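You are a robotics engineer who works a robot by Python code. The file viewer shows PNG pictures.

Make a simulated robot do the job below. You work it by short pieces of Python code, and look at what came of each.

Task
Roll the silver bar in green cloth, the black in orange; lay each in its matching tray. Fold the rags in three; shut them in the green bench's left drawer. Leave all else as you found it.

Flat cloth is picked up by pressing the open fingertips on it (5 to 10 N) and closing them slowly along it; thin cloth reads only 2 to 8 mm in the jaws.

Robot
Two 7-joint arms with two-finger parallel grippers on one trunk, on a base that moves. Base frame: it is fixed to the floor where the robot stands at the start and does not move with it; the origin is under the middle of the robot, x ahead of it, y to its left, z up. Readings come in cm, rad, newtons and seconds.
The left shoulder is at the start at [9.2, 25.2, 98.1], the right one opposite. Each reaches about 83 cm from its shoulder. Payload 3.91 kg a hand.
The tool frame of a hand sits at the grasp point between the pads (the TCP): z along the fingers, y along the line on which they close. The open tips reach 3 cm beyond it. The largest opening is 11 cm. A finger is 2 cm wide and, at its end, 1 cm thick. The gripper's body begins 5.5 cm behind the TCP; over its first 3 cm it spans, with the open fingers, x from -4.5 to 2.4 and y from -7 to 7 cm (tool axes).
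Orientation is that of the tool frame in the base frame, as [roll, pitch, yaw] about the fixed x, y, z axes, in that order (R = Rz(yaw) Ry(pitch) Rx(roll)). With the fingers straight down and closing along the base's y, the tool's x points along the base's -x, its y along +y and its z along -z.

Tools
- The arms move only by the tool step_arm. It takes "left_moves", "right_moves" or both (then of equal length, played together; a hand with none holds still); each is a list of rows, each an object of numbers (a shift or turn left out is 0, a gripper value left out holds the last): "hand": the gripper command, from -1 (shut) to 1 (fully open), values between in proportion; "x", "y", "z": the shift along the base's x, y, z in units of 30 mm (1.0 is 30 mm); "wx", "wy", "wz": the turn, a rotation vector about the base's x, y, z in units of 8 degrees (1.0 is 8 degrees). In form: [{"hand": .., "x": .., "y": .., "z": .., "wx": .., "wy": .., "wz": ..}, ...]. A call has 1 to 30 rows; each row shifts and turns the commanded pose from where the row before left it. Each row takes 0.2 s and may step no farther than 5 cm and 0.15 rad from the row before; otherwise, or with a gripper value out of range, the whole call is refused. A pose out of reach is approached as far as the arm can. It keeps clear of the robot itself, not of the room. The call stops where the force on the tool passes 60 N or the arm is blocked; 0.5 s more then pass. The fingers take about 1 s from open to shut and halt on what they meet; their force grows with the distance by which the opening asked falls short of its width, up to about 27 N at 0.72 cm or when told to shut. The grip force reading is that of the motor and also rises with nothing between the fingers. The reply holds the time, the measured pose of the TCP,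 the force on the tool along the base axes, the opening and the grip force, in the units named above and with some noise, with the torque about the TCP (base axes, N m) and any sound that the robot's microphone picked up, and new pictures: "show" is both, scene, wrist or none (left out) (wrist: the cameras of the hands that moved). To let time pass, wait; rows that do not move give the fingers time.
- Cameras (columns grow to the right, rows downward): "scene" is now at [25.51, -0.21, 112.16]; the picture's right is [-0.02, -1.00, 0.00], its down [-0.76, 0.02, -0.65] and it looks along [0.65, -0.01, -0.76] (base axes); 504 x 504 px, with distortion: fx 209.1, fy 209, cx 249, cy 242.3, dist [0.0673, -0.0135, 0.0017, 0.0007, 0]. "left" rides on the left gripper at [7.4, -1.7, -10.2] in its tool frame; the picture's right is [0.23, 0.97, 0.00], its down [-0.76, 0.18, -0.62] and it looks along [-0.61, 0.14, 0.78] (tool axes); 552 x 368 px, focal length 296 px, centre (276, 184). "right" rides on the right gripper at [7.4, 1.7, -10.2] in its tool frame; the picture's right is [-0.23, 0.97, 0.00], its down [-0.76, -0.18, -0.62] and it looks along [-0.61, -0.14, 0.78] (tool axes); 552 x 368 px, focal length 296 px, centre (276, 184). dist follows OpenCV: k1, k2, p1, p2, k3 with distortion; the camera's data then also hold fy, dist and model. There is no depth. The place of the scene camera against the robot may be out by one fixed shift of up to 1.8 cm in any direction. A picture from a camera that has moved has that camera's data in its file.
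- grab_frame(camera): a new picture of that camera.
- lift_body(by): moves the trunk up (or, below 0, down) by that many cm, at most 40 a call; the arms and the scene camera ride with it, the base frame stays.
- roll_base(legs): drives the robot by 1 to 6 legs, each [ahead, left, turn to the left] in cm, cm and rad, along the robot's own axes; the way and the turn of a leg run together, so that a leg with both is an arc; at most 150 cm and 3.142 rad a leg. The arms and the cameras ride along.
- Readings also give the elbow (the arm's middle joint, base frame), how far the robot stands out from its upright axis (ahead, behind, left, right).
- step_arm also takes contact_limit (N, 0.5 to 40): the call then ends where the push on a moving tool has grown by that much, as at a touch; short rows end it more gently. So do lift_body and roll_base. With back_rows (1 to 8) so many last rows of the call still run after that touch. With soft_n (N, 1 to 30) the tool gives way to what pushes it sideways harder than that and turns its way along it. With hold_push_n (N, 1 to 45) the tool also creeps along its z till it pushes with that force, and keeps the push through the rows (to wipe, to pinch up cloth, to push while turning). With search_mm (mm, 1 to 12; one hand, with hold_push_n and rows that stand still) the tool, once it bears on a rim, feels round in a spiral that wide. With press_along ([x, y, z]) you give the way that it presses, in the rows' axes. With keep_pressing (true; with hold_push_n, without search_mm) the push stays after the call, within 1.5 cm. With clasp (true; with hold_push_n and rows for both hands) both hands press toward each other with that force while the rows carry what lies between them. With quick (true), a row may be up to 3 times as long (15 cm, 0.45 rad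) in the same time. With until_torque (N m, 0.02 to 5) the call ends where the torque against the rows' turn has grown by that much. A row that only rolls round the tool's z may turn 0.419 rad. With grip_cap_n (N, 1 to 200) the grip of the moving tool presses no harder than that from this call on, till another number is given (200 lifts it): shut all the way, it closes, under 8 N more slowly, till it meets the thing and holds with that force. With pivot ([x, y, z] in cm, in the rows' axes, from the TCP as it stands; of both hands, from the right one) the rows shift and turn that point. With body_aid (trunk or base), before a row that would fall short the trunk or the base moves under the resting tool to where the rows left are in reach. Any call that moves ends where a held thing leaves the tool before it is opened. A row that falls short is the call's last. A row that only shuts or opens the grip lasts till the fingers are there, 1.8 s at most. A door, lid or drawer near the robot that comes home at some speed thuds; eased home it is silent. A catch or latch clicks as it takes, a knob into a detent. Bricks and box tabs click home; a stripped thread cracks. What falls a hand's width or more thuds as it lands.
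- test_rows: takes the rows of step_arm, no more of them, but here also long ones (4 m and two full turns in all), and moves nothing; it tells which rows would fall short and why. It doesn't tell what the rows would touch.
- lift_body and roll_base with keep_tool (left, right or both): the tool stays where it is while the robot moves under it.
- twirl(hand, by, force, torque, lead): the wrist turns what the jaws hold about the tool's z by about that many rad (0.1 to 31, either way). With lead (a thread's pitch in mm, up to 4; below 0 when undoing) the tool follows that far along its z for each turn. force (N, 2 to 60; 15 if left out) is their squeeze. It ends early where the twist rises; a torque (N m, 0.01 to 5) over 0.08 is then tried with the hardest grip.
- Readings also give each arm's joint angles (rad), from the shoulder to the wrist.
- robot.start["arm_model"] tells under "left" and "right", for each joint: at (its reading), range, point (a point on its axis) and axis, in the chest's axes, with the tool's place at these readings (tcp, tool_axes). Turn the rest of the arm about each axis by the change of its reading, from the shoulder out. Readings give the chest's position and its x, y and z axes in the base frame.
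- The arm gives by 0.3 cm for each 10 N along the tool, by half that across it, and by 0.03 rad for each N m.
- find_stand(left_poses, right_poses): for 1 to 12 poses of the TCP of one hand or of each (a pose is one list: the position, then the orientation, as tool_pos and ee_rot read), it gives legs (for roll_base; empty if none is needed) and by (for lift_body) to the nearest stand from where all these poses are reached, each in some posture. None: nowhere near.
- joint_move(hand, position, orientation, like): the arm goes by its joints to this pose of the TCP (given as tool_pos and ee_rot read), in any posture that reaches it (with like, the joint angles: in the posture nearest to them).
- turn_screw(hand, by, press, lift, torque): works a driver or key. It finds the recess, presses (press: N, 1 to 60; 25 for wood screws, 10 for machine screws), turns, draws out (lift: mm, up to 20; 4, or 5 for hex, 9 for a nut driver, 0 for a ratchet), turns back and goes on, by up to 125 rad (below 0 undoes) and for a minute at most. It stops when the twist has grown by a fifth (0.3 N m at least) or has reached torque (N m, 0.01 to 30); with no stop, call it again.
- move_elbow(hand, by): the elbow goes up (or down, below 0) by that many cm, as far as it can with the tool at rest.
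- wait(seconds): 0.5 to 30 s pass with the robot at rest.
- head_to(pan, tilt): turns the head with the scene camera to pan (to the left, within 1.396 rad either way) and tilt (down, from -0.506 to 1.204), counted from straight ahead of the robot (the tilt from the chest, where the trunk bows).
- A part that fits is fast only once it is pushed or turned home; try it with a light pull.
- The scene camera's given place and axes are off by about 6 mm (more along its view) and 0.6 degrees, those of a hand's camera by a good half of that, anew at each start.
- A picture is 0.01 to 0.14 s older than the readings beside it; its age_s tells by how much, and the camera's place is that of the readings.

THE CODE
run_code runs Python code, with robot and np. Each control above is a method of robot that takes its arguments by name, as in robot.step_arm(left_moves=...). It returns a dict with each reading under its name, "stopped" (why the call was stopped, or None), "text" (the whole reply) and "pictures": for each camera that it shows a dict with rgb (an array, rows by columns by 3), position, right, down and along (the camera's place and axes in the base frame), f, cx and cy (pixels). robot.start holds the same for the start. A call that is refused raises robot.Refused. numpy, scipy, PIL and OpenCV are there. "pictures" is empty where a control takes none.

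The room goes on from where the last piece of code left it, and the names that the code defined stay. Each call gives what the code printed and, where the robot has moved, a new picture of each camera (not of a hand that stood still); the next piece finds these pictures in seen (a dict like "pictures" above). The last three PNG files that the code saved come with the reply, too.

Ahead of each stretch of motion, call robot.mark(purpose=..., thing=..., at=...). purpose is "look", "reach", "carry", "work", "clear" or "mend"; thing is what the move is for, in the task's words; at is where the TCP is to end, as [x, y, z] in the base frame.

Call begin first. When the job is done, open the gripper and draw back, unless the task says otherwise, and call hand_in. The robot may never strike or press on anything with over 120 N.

Request:
begin()

```text
The code runs in /workdir/runs/start0.
time_s: 0.0
left_tool_pos: [53.49, 24.01, 97.74]
left_ee_rot: [3.14, 0.0, 3.136]
left_wrist_force: [0.0, 0.0, 0.0]
left_torque: [0.0, 0.0, 0.0]
left_finger_gap: 10.99
left_gripper_force: 0.0
left_joint angles: [2.679, 0.752, -1.667, 1.639, 1.925, -1.772, 0.901]
left_elbow: [32.81, 45.8, 109.71]
right_tool_pos: [53.31, -26.71, 93.56]
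right_ee_rot: [-3.14, -0.007, 3.141]
right_wrist_force: [0.0, 0.0, 0.0]
right_torque: [0.0, 0.0, 0.0]
right_finger_gap: 10.99
right_gripper_force: 0.1
right_joint angles: [2.641, 0.84, -1.726, 1.709, 1.88, -1.702, 0.867]
right_elbow: [31.62, -48.01, 107.8]
trunk travel left (down, up): [-24.0, 27.5]
robot x, y, heading: [-0.26, 0.22, -0.004]
stands out: [59.0, 32.0, 53.0, 55.0]
chest position: [7.55, 0.01, 99.3]
chest axes: [[0.8011, 0.0, -0.5986], [0.0, 1.0, 0.0], [0.5986, 0.0, 0.8011]]
head pan, tilt: [-0.023, 0.867]
at 0 s; pictures: scene, right, left
```

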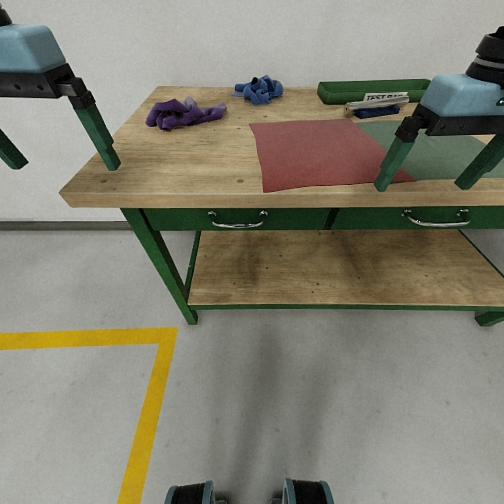

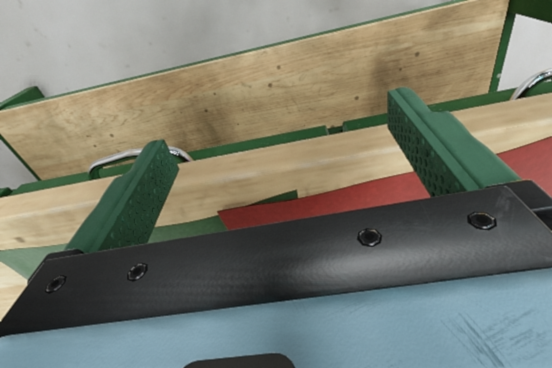

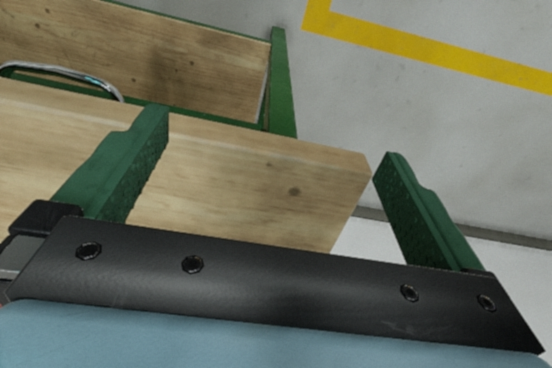

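```python
import numpy as np, cv2
from PIL import Image
st=robot.start
print({k:(v if k not in('pictures','text','arm_model') else '...') for k,v in st.items()})
for k,v in st['pictures'].items():
    print(k,{a:b for a,b in v.items() if a!='rgb'})
print(st['arm_model'])
im=st['pictures']['scene']['rgb']
Image.fromarray(im[60:260,120:504]).resize((1536,800),Image.LANCZOS).save('a.png')
```

```text
{'stopped': None, 'text': '...', 'time_s': 0.0, 'left_tool_pos': [53.49, 24.01, 97.74], 'left_ee_rot': [3.14, 0.0, 3.136], 'left_wrist_force': [0.0, 0.0, 0.0], 'left_torque': [0.0, 0.0, 0.0], 'left_finger_gap': 10.99, 'left_gripper_force': 0.0, 'left_joint angles': [2.679, 0.752, -1.667, 1.639, 1.925, -1.772, 0.901], 'left_elbow': [32.81, 45.8, 109.71], 'right_tool_pos': [53.31, -26.71, 93.56], 'right_ee_rot': [-3.14, -0.007, 3.141], 'right_wrist_force': [0.0, 0.0, 0.0], 'right_torque': [0.0, 0.0, 0.0], 'right_finger_gap': 10.99, 'right_gripper_force': 0.1, 'right_joint angles': [2.641, 0.84, -1.726, 1.709, 1.88, -1.702, 0.867], 'right_elbow': [31.62, -48.01, 107.8], 'trunk travel left (down, up)': [-24.0, 27.5], 'robot x, y, heading': [-0.26, 0.22, -0.004], 'stands out': [59.0, 32.0, 53.0, 55.0], 'chest position': [7.55, 0.01, 99.3], 'chest axes': [[0.8011, 0.0, -0.5986], [0.0, 1.0, 0.0], [0.5986, 0.0, 0.8011]], 'head pan, tilt': [-0.023, 0.867], 'pictures': '...', 'arm_model': '...'}
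scene {'position': array([ 25.51,  -0.21, 112.16]), 'right': array([-0.0224, -0.9997,  0.    ]), 'down': array([-0.7626,  0.0171, -0.6466]), 'along': array([ 0.6465, -0.0145, -0.7628]), 'f': 209.1, 'cx': 249.0, 'cy': 242.3, 'fy': 209.0, 'dist': array([ 0.0673, -0.0135,  0.0017,  0.0007,  0.    ]), 'model': 'radial', 'age_s': 0.023}
right {'position': array([ 45.98, -24.94, 103.85]), 'right': array([ 0.2259,  0.9742, -0.0027]), 'down': array([ 0.7667, -0.1761,  0.6174]), 'along': array([ 0.6009, -0.1415, -0.7866]), 'f': 296.2, 'cx': 276.0, 'cy': 184.0, 'age_s': 0.037}
left {'position': array([ 46.  ,  22.31, 108.  ]), 'right': array([-0.2237,  0.9746,  0.0027]), 'down': array([0.7628, 0.1734, 0.6229]), 'along': array([ 0.6067,  0.1414, -0.7823]), 'f': 296.2, 'cx': 276.0, 'cy': 184.0, 'age_s': 0.044}
{'left': {'at': [2.67821, 0.75259, -1.66661, 1.63921, 1.9258, -1.77099, 0.90076], 'range': [[-1.15192, 2.96706], [-0.40143, 2.56563], [-2.56563, 2.56563], [0.03491, 2.51327], [-2.86234, 2.86234], [-2.00713, 2.00713], [-3.00197, 3.00197]], 'point': [[2.0, 18.2, 0.0], [2.0, 25.2, 0.0], [5.26, 32.02, 6.52], [14.03, 45.77, 23.43], [18.68, 40.08, 30.61], [26.34, 23.97, 41.47], [29.63, 23.98, 37.07]], 'axis': [[0.0, -1.0, 0.0], [-0.8946, 0.0, 0.4469], [-0.3262, -0.6836, -0.6529], [0.8612, 0.0699, -0.5034], [-0.3666, 0.7715, -0.52], [-0.6295, -0.6172, -0.472], [-0.5985, -0.0023, 0.8011]], 'slides': [False, False, False, False, False, False, False], 'tcp': [37.71, 24.01, 26.25], 'tool_axes': [[-0.8011, 0.0047, -0.5985], [0.0024, 1.0, 0.0047], [0.5985, 0.0023, -0.8011]]}, 'right': {'at': [2.64121, 0.83881, -1.72631, 1.7085, 1.88024, -1.70152, 0.86691], 'range': [[-1.15192, 2.96706], [-0.40143, 2.56563], [-2.56563, 2.56563], [0.03491, 2.51327], [-2.86234, 2.86234], [-2.00713, 2.00713],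 [-3.00197, 3.00197]], 'point': [[2.0, -18.2, 0.0], [2.0, -25.2, 0.0], [5.2, -32.63, 5.85], [14.14, -47.97, 21.23], [19.61, -42.48, 27.97], [28.8, -26.68, 38.09], [32.06, -26.69, 33.66]], 'axis': [[0.0, -1.0, 0.0], [0.8774, 0.0, -0.4797], [0.3206, -0.7438, 0.5864], [-0.8115, 0.1036, 0.575], [0.4398, 0.7562, 0.4845], [0.6135, -0.647, 0.4527], [0.5929, -0.0012, -0.8052]], 'slides': [False, False, False, False, False, False, False], 'tcp': [40.07, -26.71, 22.79], 'tool_axes': [[-0.8052, -0.0002, -0.5929], [0.0005, 1.0, -0.0011], [0.5929, -0.0012, -0.8052]]}}
at 0 s; pictures: a.png
```

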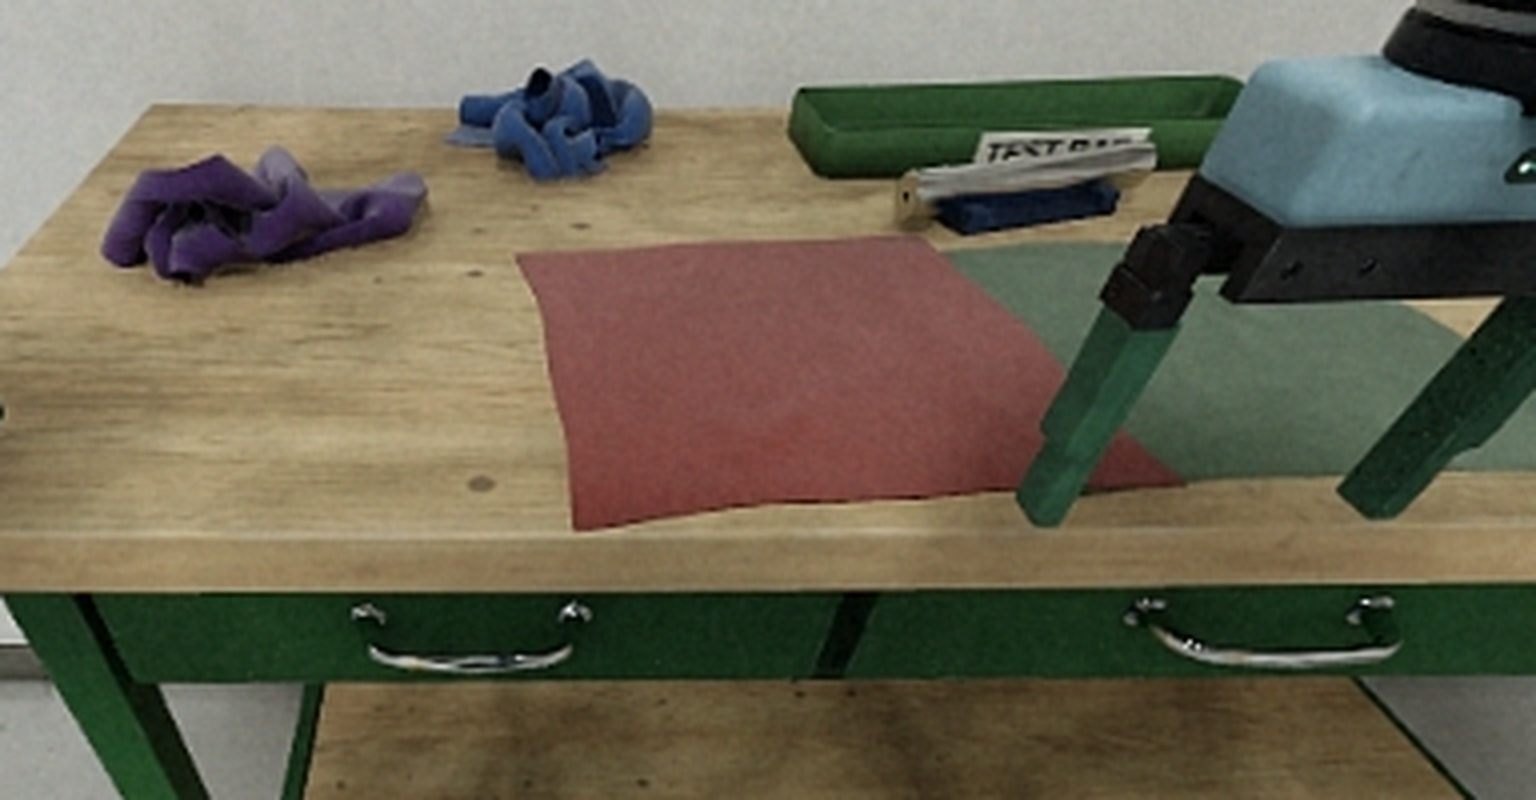

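```python
import numpy as np, cv2, pickle, os
from PIL import Image
from scipy.spatial.transform import Rotation as Rot
np.set_printoptions(precision=2,suppress=True,linewidth=160)
def K_of(p):
    return np.array([[p['f'],0,p['cx']],[0,p.get('fy',p['f']),p['cy']],[0,0,1.]])
def D_of(p): return np.array(p.get('dist',np.zeros(5)),float)
def Rc(p): return np.array([p['right'],p['down'],p['along']],float)
def ray(p,u,v):
    n=cv2.undistortPointsIter(np.array([[[u,v]]],float),K_of(p),D_of(p),None,None,(cv2.TERM_CRITERIA_COUNT|cv2.TERM_CRITERIA_EPS,100,1e-9))[0,0]
    d=Rc(p).T@np.array([n[0],n[1],1.]); return d/np.linalg.norm(d)
def onz(p,u,v,z):
    d=ray(p,u,v); o=np.array(p['position'],float); return o+d*(z-o[2])/d[2]
def onax(p,u,v,ax,val):
    d=ray(p,u,v); o=np.array(p['position'],float); return o+d*(val-o[ax])/d[ax]
def proj(p,P):
    P=np.atleast_2d(np.array(P,float)); c=(P-np.array(p['position']))@Rc(p).T
    x=c[:,0]/c[:,2]; y=c[:,1]/c[:,2]; k1,k2,p1,p2,k3=D_of(p); r2=x*x+y*y
    rad=1+k1*r2+k2*r2**2+k3*r2**3
    xd=x*rad+2*p1*x*y+p2*(r2+2*x*x); yd=y*rad+p1*(r2+2*y*y)+2*p2*x*y
    uv=np.stack([p['f']*xd+p['cx'],p.get('fy',p['f'])*yd+p['cy']],1)
    uv[(c[:,2]<=0)|(r2>4)]=-1e4
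    return uv
def tri(obs):
    A=np.zeros((3,3));b=np.zeros(3)
    for p,u,v in obs:
        d=ray(p,u,v);M=np.eye(3)-np.outer(d,d);A+=M;b+=M@np.array(p['position'])
    X=np.linalg.solve(A,b)
    return X,[np.round(proj(p,X)[0]-[u,v],1) for p,u,v in obs]
def crop(p,x0,y0,x1,y1,s=4,name='a.png',grid=0,gamma=1.0):
    im=p['rgb'][y0:y1,x0:x1]
    if gamma!=1: im=(255*(im/255.)**gamma).astype(np.uint8)
    big=np.array(Image.fromarray(im).resize(((x1-x0)*s,(y1-y0)*s),Image.LANCZOS))
    if grid:
        for x in range((x0//grid+1)*grid,x1,grid):
            X=int((x-x0+.5)*s); cv2.line(big,(X,0),(X,8),(255,255,0),1); cv2.putText(big,str(x),(X-12,20),0,.4,(255,255,0),1)
        for y in range((y0//grid+1)*grid,y1,grid):
            Y=int((y-y0+.5)*s); cv2.line(big,(0,Y),(8,Y),(255,255,0),1); cv2.putText(big,str(y),(10,Y+4),0,.4,(255,255,0),1)
    Image.fromarray(big).save(name)
PICS={}
PICS['s0']=robot.start['pictures']['scene'];PICS['l0']=robot.start['pictures']['left'];PICS['r0']=robot.start['pictures']['right']
robot.mark(purpose="look",thing="bars, cloths and trays",at=[53.3,-26.7,93.6])
r=robot.head_to(pan=-0.9,tilt=0.55)
PICS['s1']=r['pictures']['scene']
print(r['text'])
crop(PICS['s1'],0,0,504,504,3,'a.png')
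```

```text
time_s: 1.6
left_tool_pos: [53.49, 24.01, 97.74]
left_ee_rot: [3.14, 0.0, 3.136]
left_wrist_force: [0.0, -0.2, -0.1]
left_torque: [0.03, 0.0, 0.0]
left_finger_gap: 10.99
left_gripper_force: 0.1
left_joint angles: [2.679, 0.752, -1.667, 1.639, 1.925, -1.772, 0.901]
left_elbow: [32.81, 45.8, 109.71]
right_tool_pos: [53.31, -26.71, 93.56]
right_ee_rot: [-3.14, -0.007, 3.141]
right_wrist_force: [0.0, 0.0, 0.0]
right_torque: [0.0, 0.0, 0.0]
right_finger_gap: 10.99
right_gripper_force: 0.0
right_joint angles: [2.641, 0.84, -1.726, 1.709, 1.88, -1.702, 0.867]
right_elbow: [31.62, -48.01, 107.8]
trunk travel left (down, up): [-24.0, 27.5]
robot x, y, heading: [-0.26, 0.22, -0.004]
stands out: [59.0, 32.0, 53.0, 55.0]
chest position: [7.55, 0.01, 99.3]
chest axes: [[0.8011, 0.0, -0.5986], [0.0, 1.0, 0.0], [0.5986, 0.0, 0.8011]]
head pan, tilt: [-0.901, 0.55]
at 2 s; pictures: scene, a.png
```

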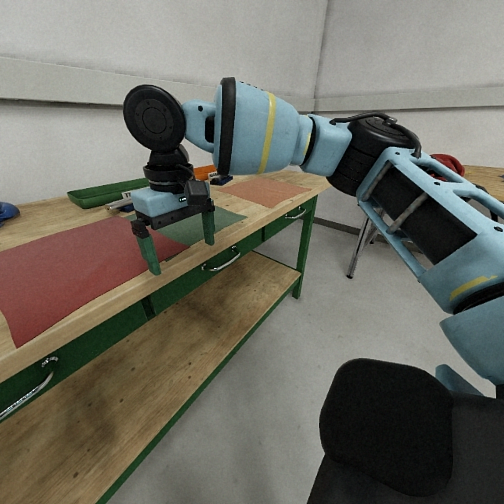

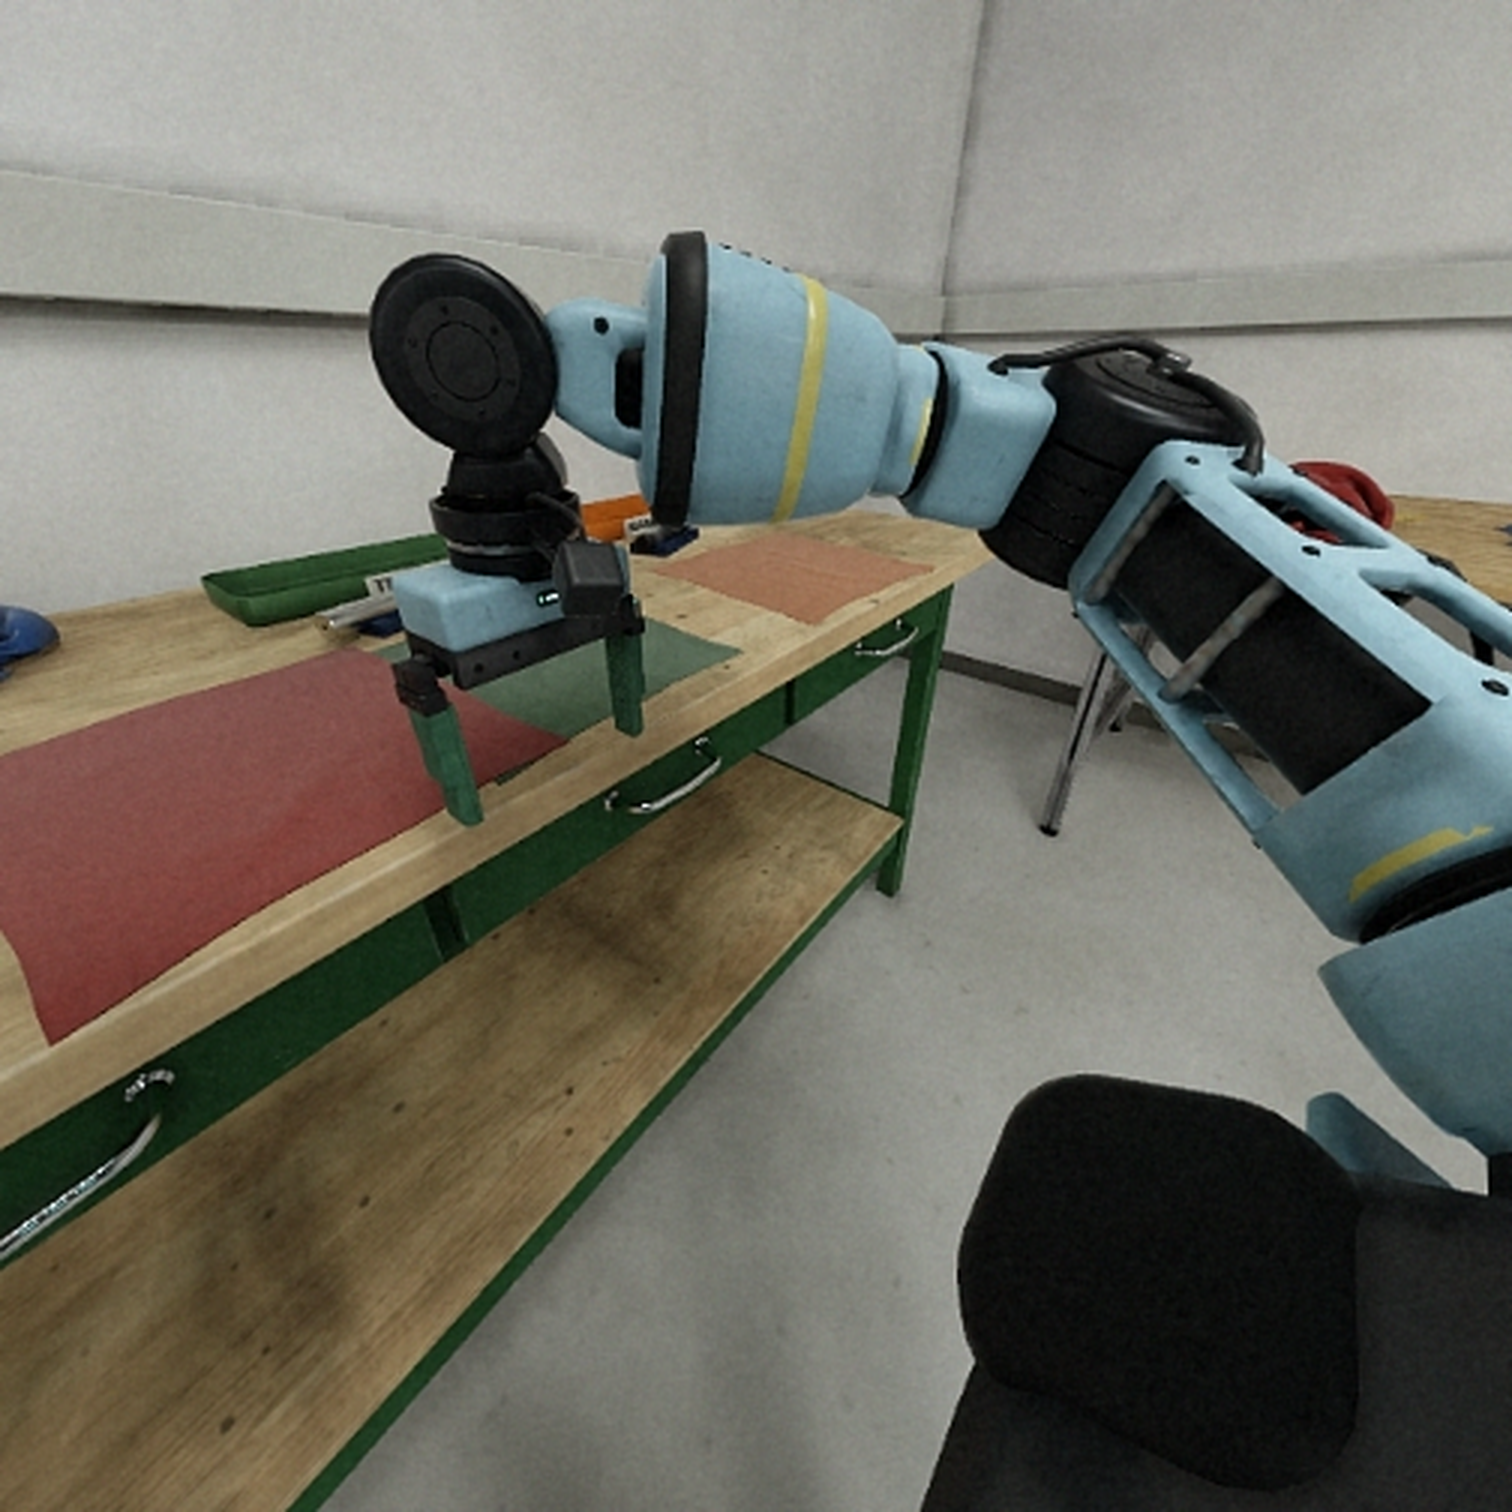

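```python
crop(PICS['s0'],40,160,160,260,8,'a.png',10)
crop(PICS['l0'],260,110,420,260,6,'b.png',10)
crop(PICS['s1'],400,130,504,220,10,'c.png',10)
```

```text
at 2 s; pictures: a.png, b.png, c.png
```

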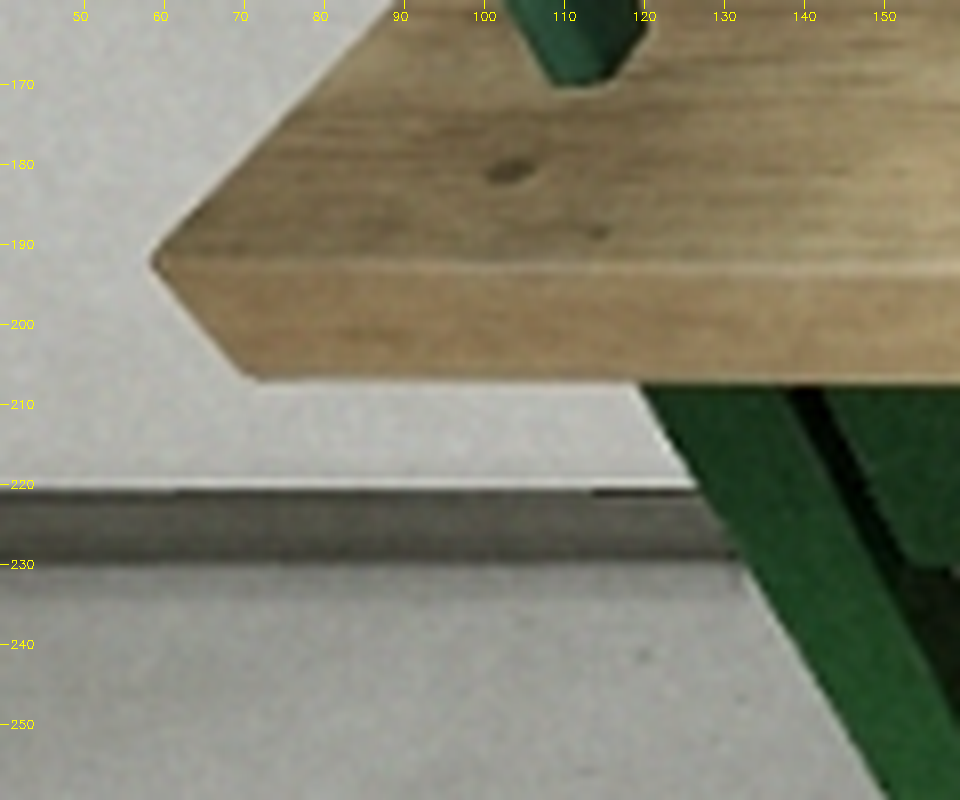

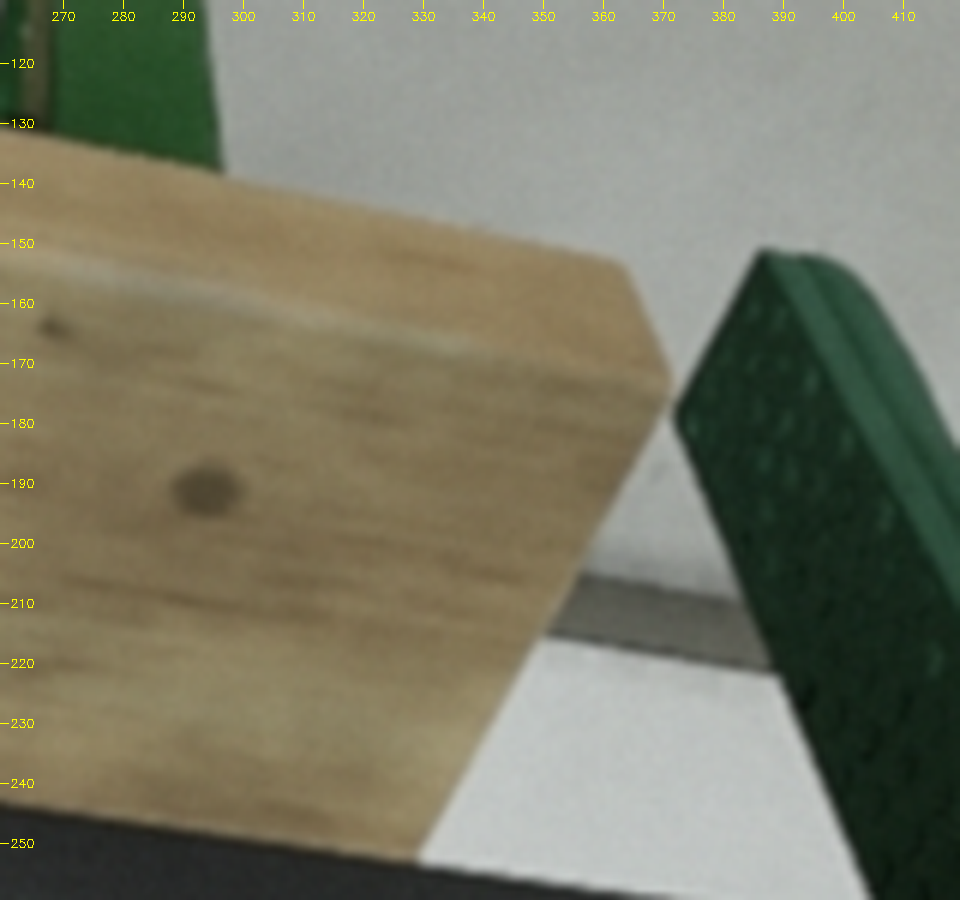

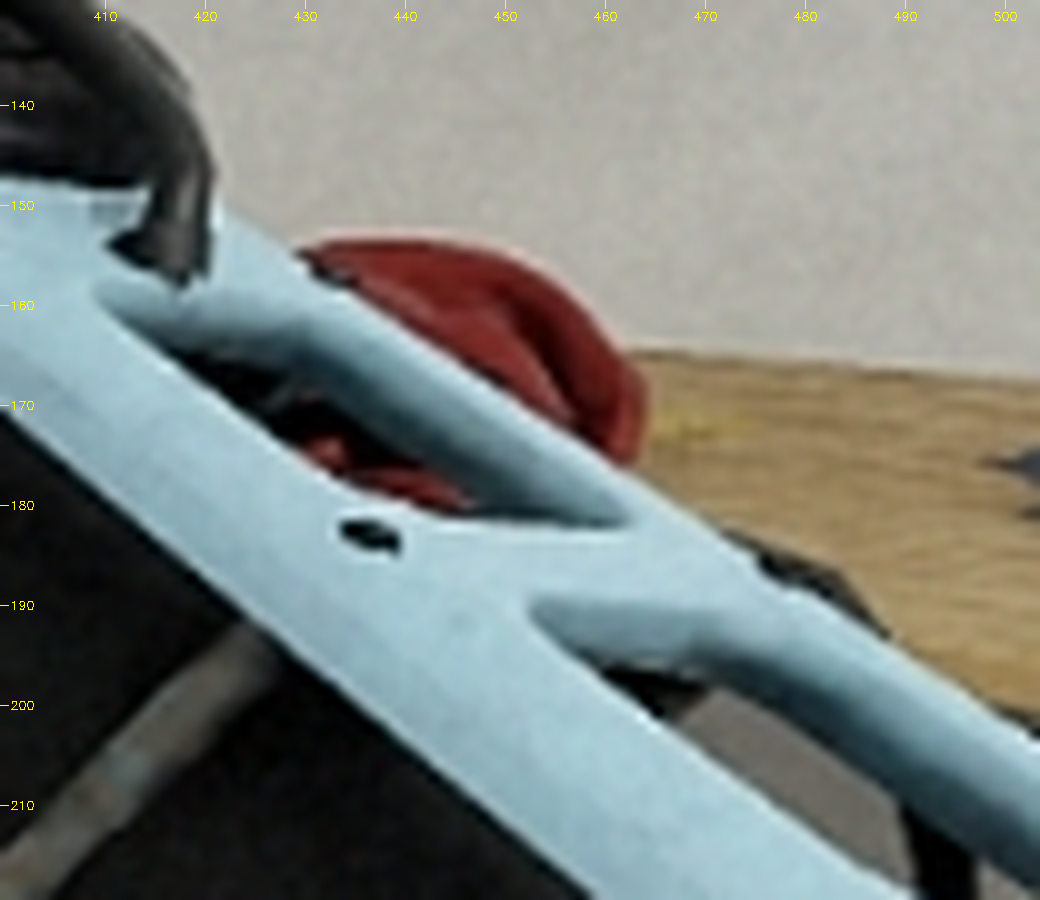

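```python
s0,l0,r0,s1=PICS['s0'],PICS['l0'],PICS['r0'],PICS['s1']
print(tri([(s0,103.3,180.8),(l0,294,191.4)]))
print(tri([(s0,114.3,188.6),(l0,268,164)]))
print(tri([(s0,58.2,192),(l0,371.5,173.5)]))
print(tri([(s0,71,206.7),(l0,363,153)]))
Z=80
for n,uv in dict(fl=(58.2,192),bl=(158,86),redfl=(264,192),redbl=(249,124),redbr=(351,119),redfr=(417,181),purple=(185,118),blue=(260,96),bar=(375,110),tray=(375,100)).items():
    print(n,onz(s0,*uv,Z))
print('leg',onz(s0,193,324,0),onz(s1,296,298,0),onz(s1,350,278,0))
```

```text
(array([62.44, 27.62, 87.72]), [array([-0.8,  0.9]), array([-1.9,  1.8])])
(array([60.11, 24.75, 87.59]), [array([-0.8,  0.9]), array([-1.9,  1.8])])
(array([58.61, 33.44, 88.07]), [array([-0.1,  0.1]), array([-0.3,  0.2])])
(array([58.84, 33.66, 84.49]), [array([-0.2,  0.1]), array([-0.4,  0.2])])
fl [69.74 44.7  80.  ]
bl [156.64  42.5   80.  ]
redfl [69.33 -4.97 80.  ]
redbl [111.02  -2.11  80.  ]
redbr [113.41 -40.9   80.  ]
redfr [ 72.4  -44.13  80.  ]
purple [116.7   22.63  80.  ]
blue [142.23  -7.93  80.  ]
bar [121.44 -52.94  80.  ]
tray [132.81 -57.35  80.  ]
leg [65.31 28.18  0.  ] [  64.72 -116.5     0.  ] [  41.04 -163.84   -0.  ]
at 2 s; pictures: none, as the robot has not moved
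```

```python
Z=88
for n,uv in dict(fl=(58.2,192),bl=(158,86),redfl=(264,192),redbl=(249,124),redbr=(351,119),redfr=(417,181),purple=(185,118),blue=(260,96),bar=(375,110),tray=(375,100)).items():
    print(n,onz(s0,*uv,Z))
for n,uv in dict(gfr=(247,217),ofl=(272,208),ofr=(312,190),obr=(257,179),obl=(222,191),benchfr=(332,185),blackbar=(222,183),otray=(205,179)).items():
    print(n,onz(s1,*uv,Z))
import inspect
print([m for m in dir(robot) if not m.startswith('_')])
crop(s1,160,140,340,240,8,'a.png',10)
crop(s0,300,60,460,140,9,'b.png',10)
```

```text
fl [58.74 33.53 88.  ]
bl [124.02  31.88  88.  ]
redfl [58.43 -3.79 88.  ]
redbl [89.75 -1.64 88.  ]
redbr [ 91.54 -30.78  88.  ]
redfr [ 60.74 -33.2   88.  ]
purple [94.02 16.95 88.  ]
blue [113.19  -6.01  88.  ]
bar [ 97.58 -39.82  88.  ]
tray [106.12 -43.14  88.  ]
gfr [ 60.79 -55.19  88.  ]
ofl [ 58.69 -66.2   88.  ]
ofr [ 56.3  -92.91  88.  ]
obr [ 84.87 -92.9   88.  ]
obl [ 85.11 -68.79  88.  ]
benchfr [  52.33 -104.76   88.  ]
blackbar [ 93.41 -77.2   88.  ]
otray [104.69 -76.88  88.  ]
['Refused', 'start']
at 2 s; pictures: a.png, b.png
```

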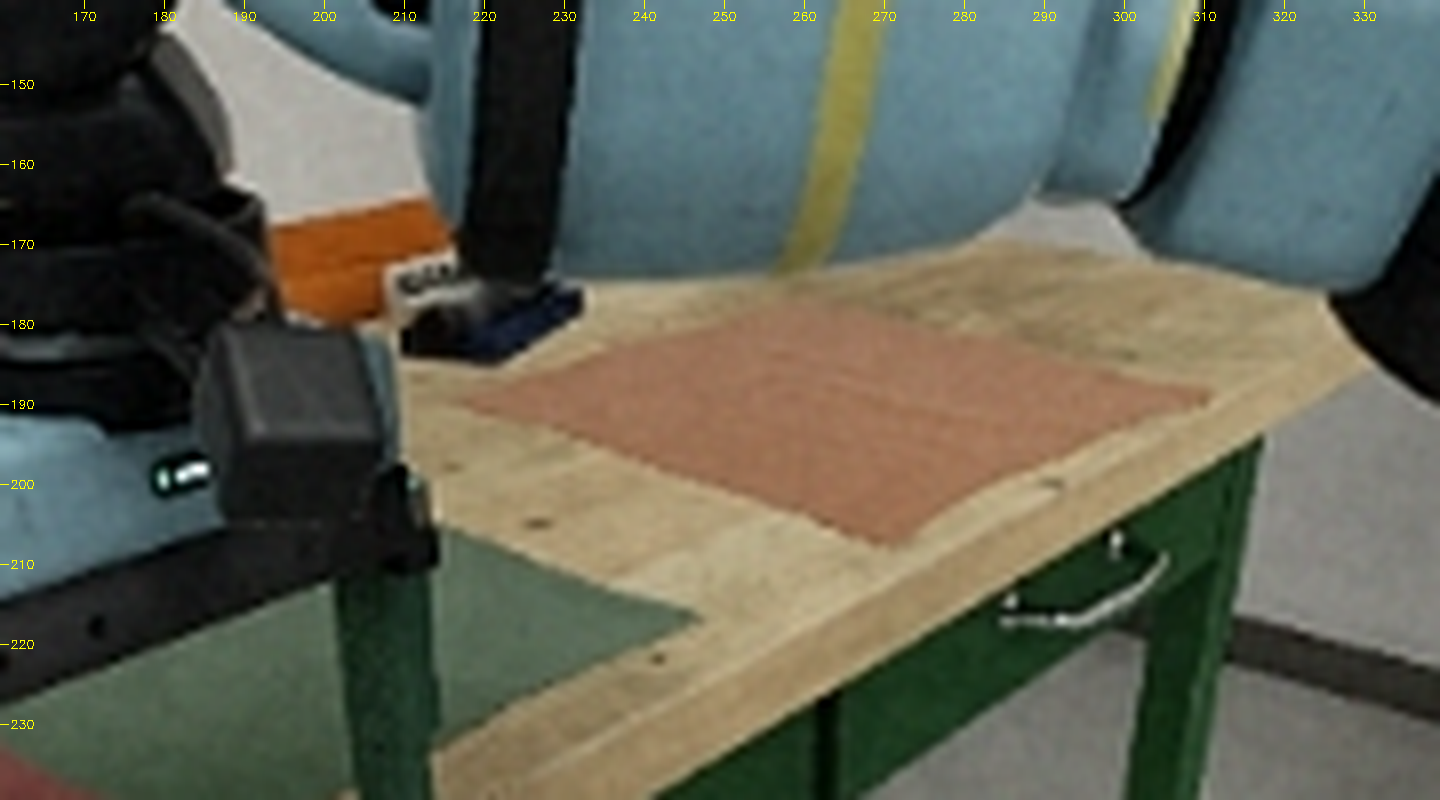

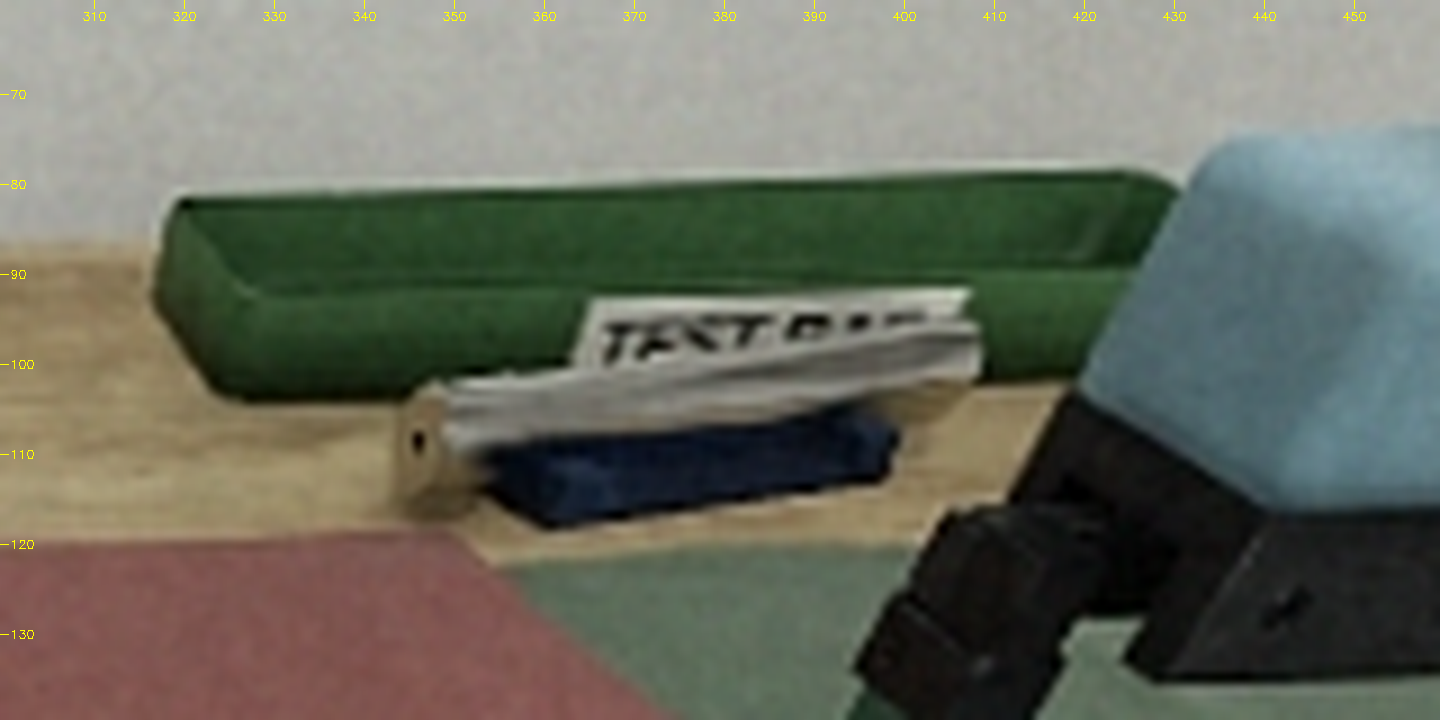

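```python
robot.mark(purpose="look",thing="bars, cloths, trays and rags",at=[53.3,-26.7,116])
r=robot.lift_body(by=24)
print(r['text'])
g=robot.grab_frame(camera='scene'); PICS['s2']=g['pictures']['scene']
print({a:b for a,b in PICS['s2'].items() if a!='rgb'})
crop(PICS['s2'],0,0,504,504,3,'a.png')
```

```text
time_s: 5.2
left_tool_pos: [53.57, 24.0, 121.61]
left_ee_rot: [3.137, -0.004, 3.136]
left_wrist_force: [0.2, -0.5, -0.8]
left_torque: [0.06, 0.02, -0.01]
left_finger_gap: 10.99
left_gripper_force: 0.1
left_joint angles: [1.977, 0.595, -1.227, 1.356, 1.597, -2.012, 0.782]
left_elbow: [31.8, 41.5, 127.6]
right_tool_pos: [53.39, -26.71, 117.43]
right_ee_rot: [-3.138, -0.007, 3.138]
right_wrist_force: [0.4, 0.1, -0.2]
right_torque: [-0.01, 0.04, 0.0]
right_finger_gap: 10.99
right_gripper_force: 0.0
right_joint angles: [1.836, 0.665, -1.133, 1.431, 1.506, -2.011, 0.756]
right_elbow: [30.99, -43.58, 123.81]
trunk travel left (down, up): [-48.0, 3.5]
robot x, y, heading: [-0.25, 0.22, -0.004]
stands out: [59.0, 28.0, 49.0, 52.0]
chest position: [1.22, 0.01, 123.12]
chest axes: [[0.9644, 0.0, -0.2643], [0.0, 1.0, 0.0], [0.2643, 0.0, 0.9644]]
head pan, tilt: [-0.901, 0.55]
{'position': array([ 12.51,  -8.63, 141.72]), 'right': array([-0.78, -0.62,  0.  ]), 'down': array([-0.32,  0.41, -0.85]), 'along': array([ 0.53, -0.67, -0.52]), 'f': 209.1, 'cx': 249.0, 'cy': 242.3, 'fy': 209.0, 'dist': array([ 0.07, -0.01,  0.  ,  0.  ,  0.  ]), 'model': 'radial', 'age_s': 0.023}
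at 5 s; pictures: scene, right, left, a.png
```

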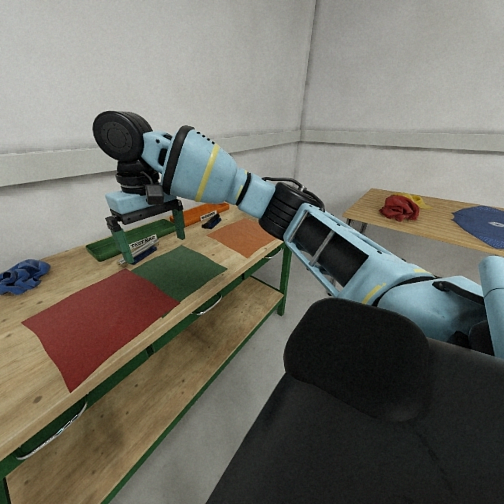

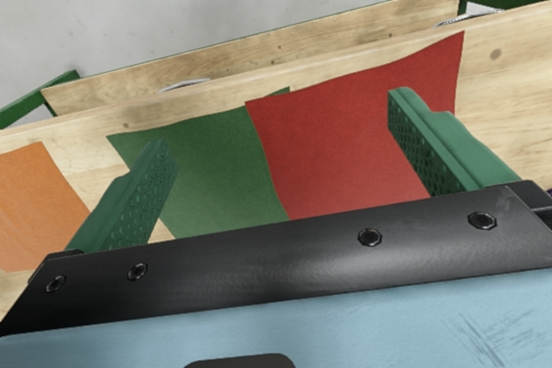

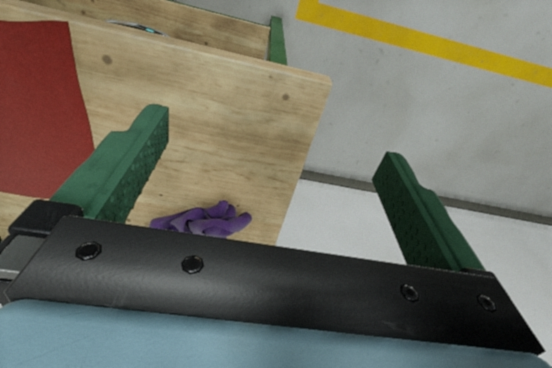

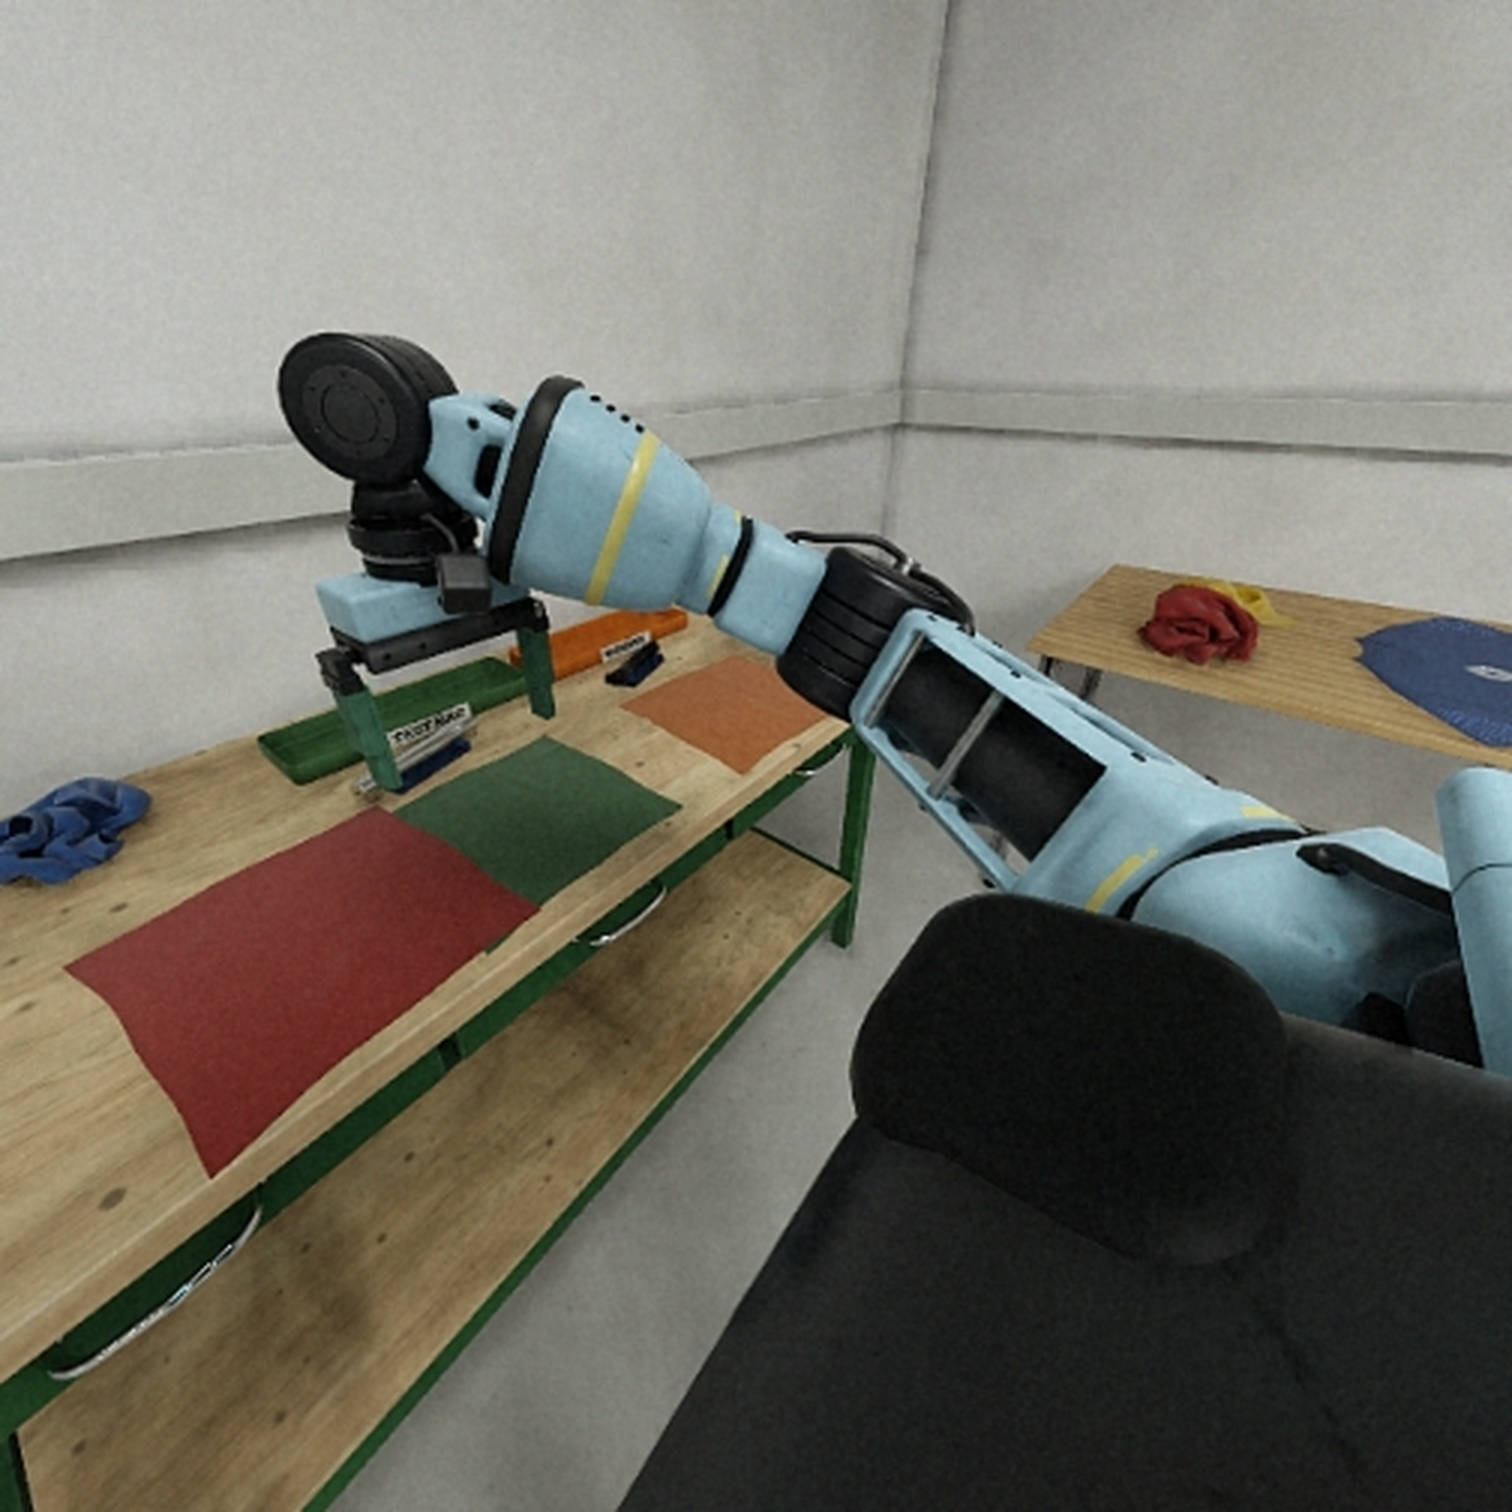

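```python
PICS['r1']=seen['right'];PICS['l1']=seen['left']
robot.mark(purpose="look",thing="rags",at=[53.4,-26.7,117.4])
r=robot.head_to(pan=-1.39,tilt=0.45)
PICS['s3']=r['pictures']['scene']
crop(PICS['s3'],200,160,504,340,5,'a.png',20)
```

```text
at 7 s; pictures: scene, a.png
```

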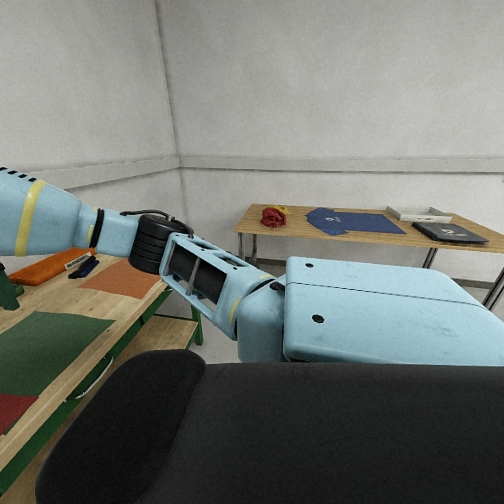

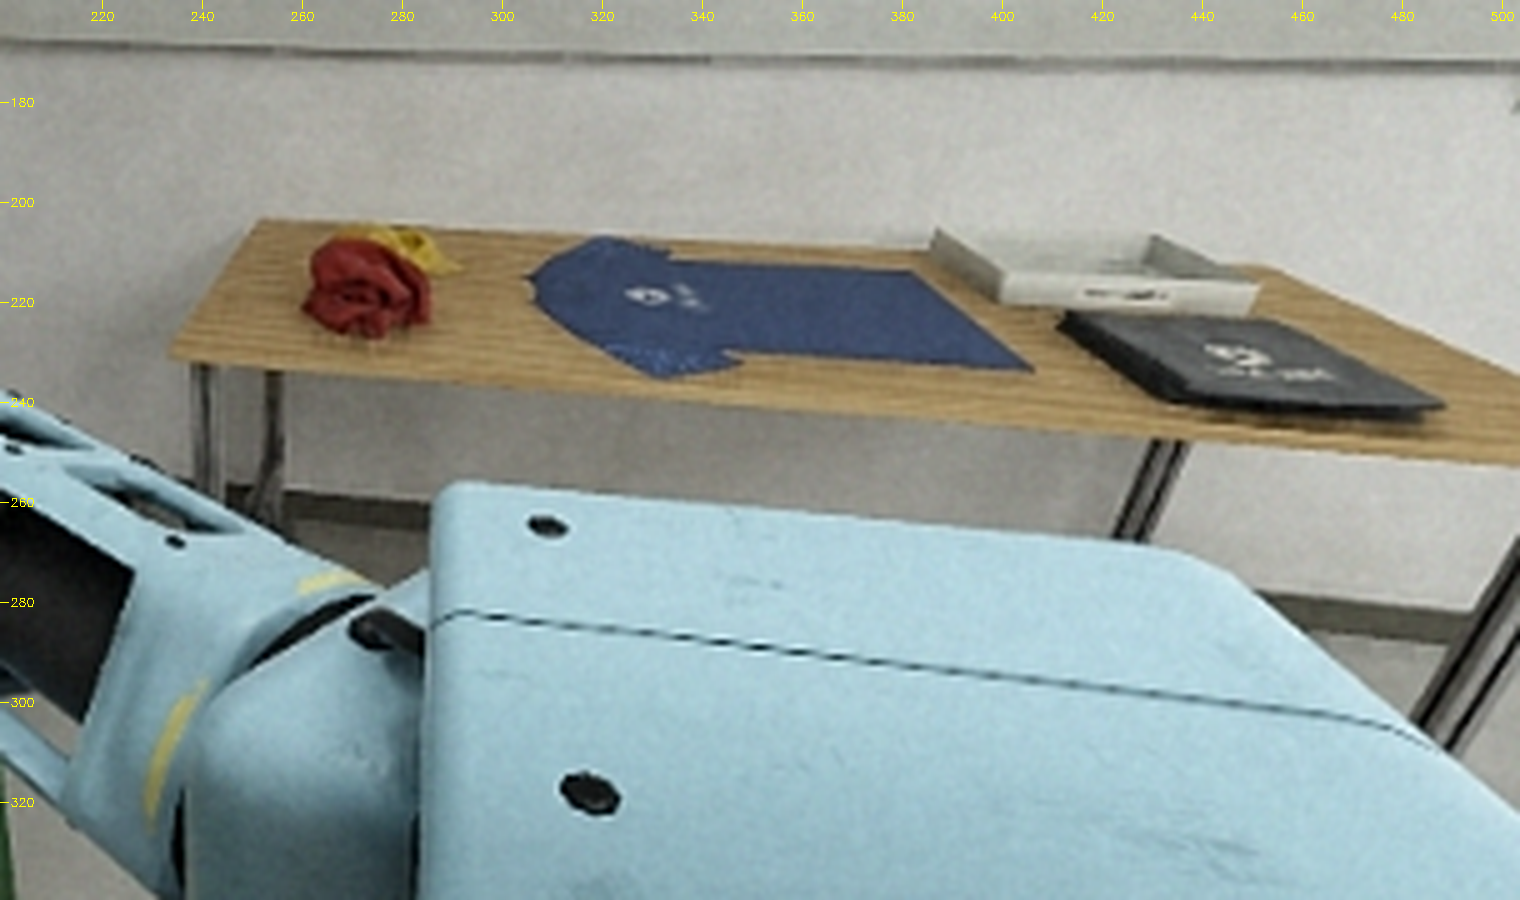

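```python
r=robot.head_to(pan=1.2,tilt=0.5)
PICS['s4']=r['pictures']['scene']
r=robot.head_to(pan=0,tilt=0.75)
PICS['s5']=r['pictures']['scene']
crop(PICS['s4'],0,0,504,504,2,'a.png',0)
crop(PICS['s5'],60,100,504,340,4,'b.png',20)
```

```text
at 11 s; pictures: scene, a.png, b.png
```

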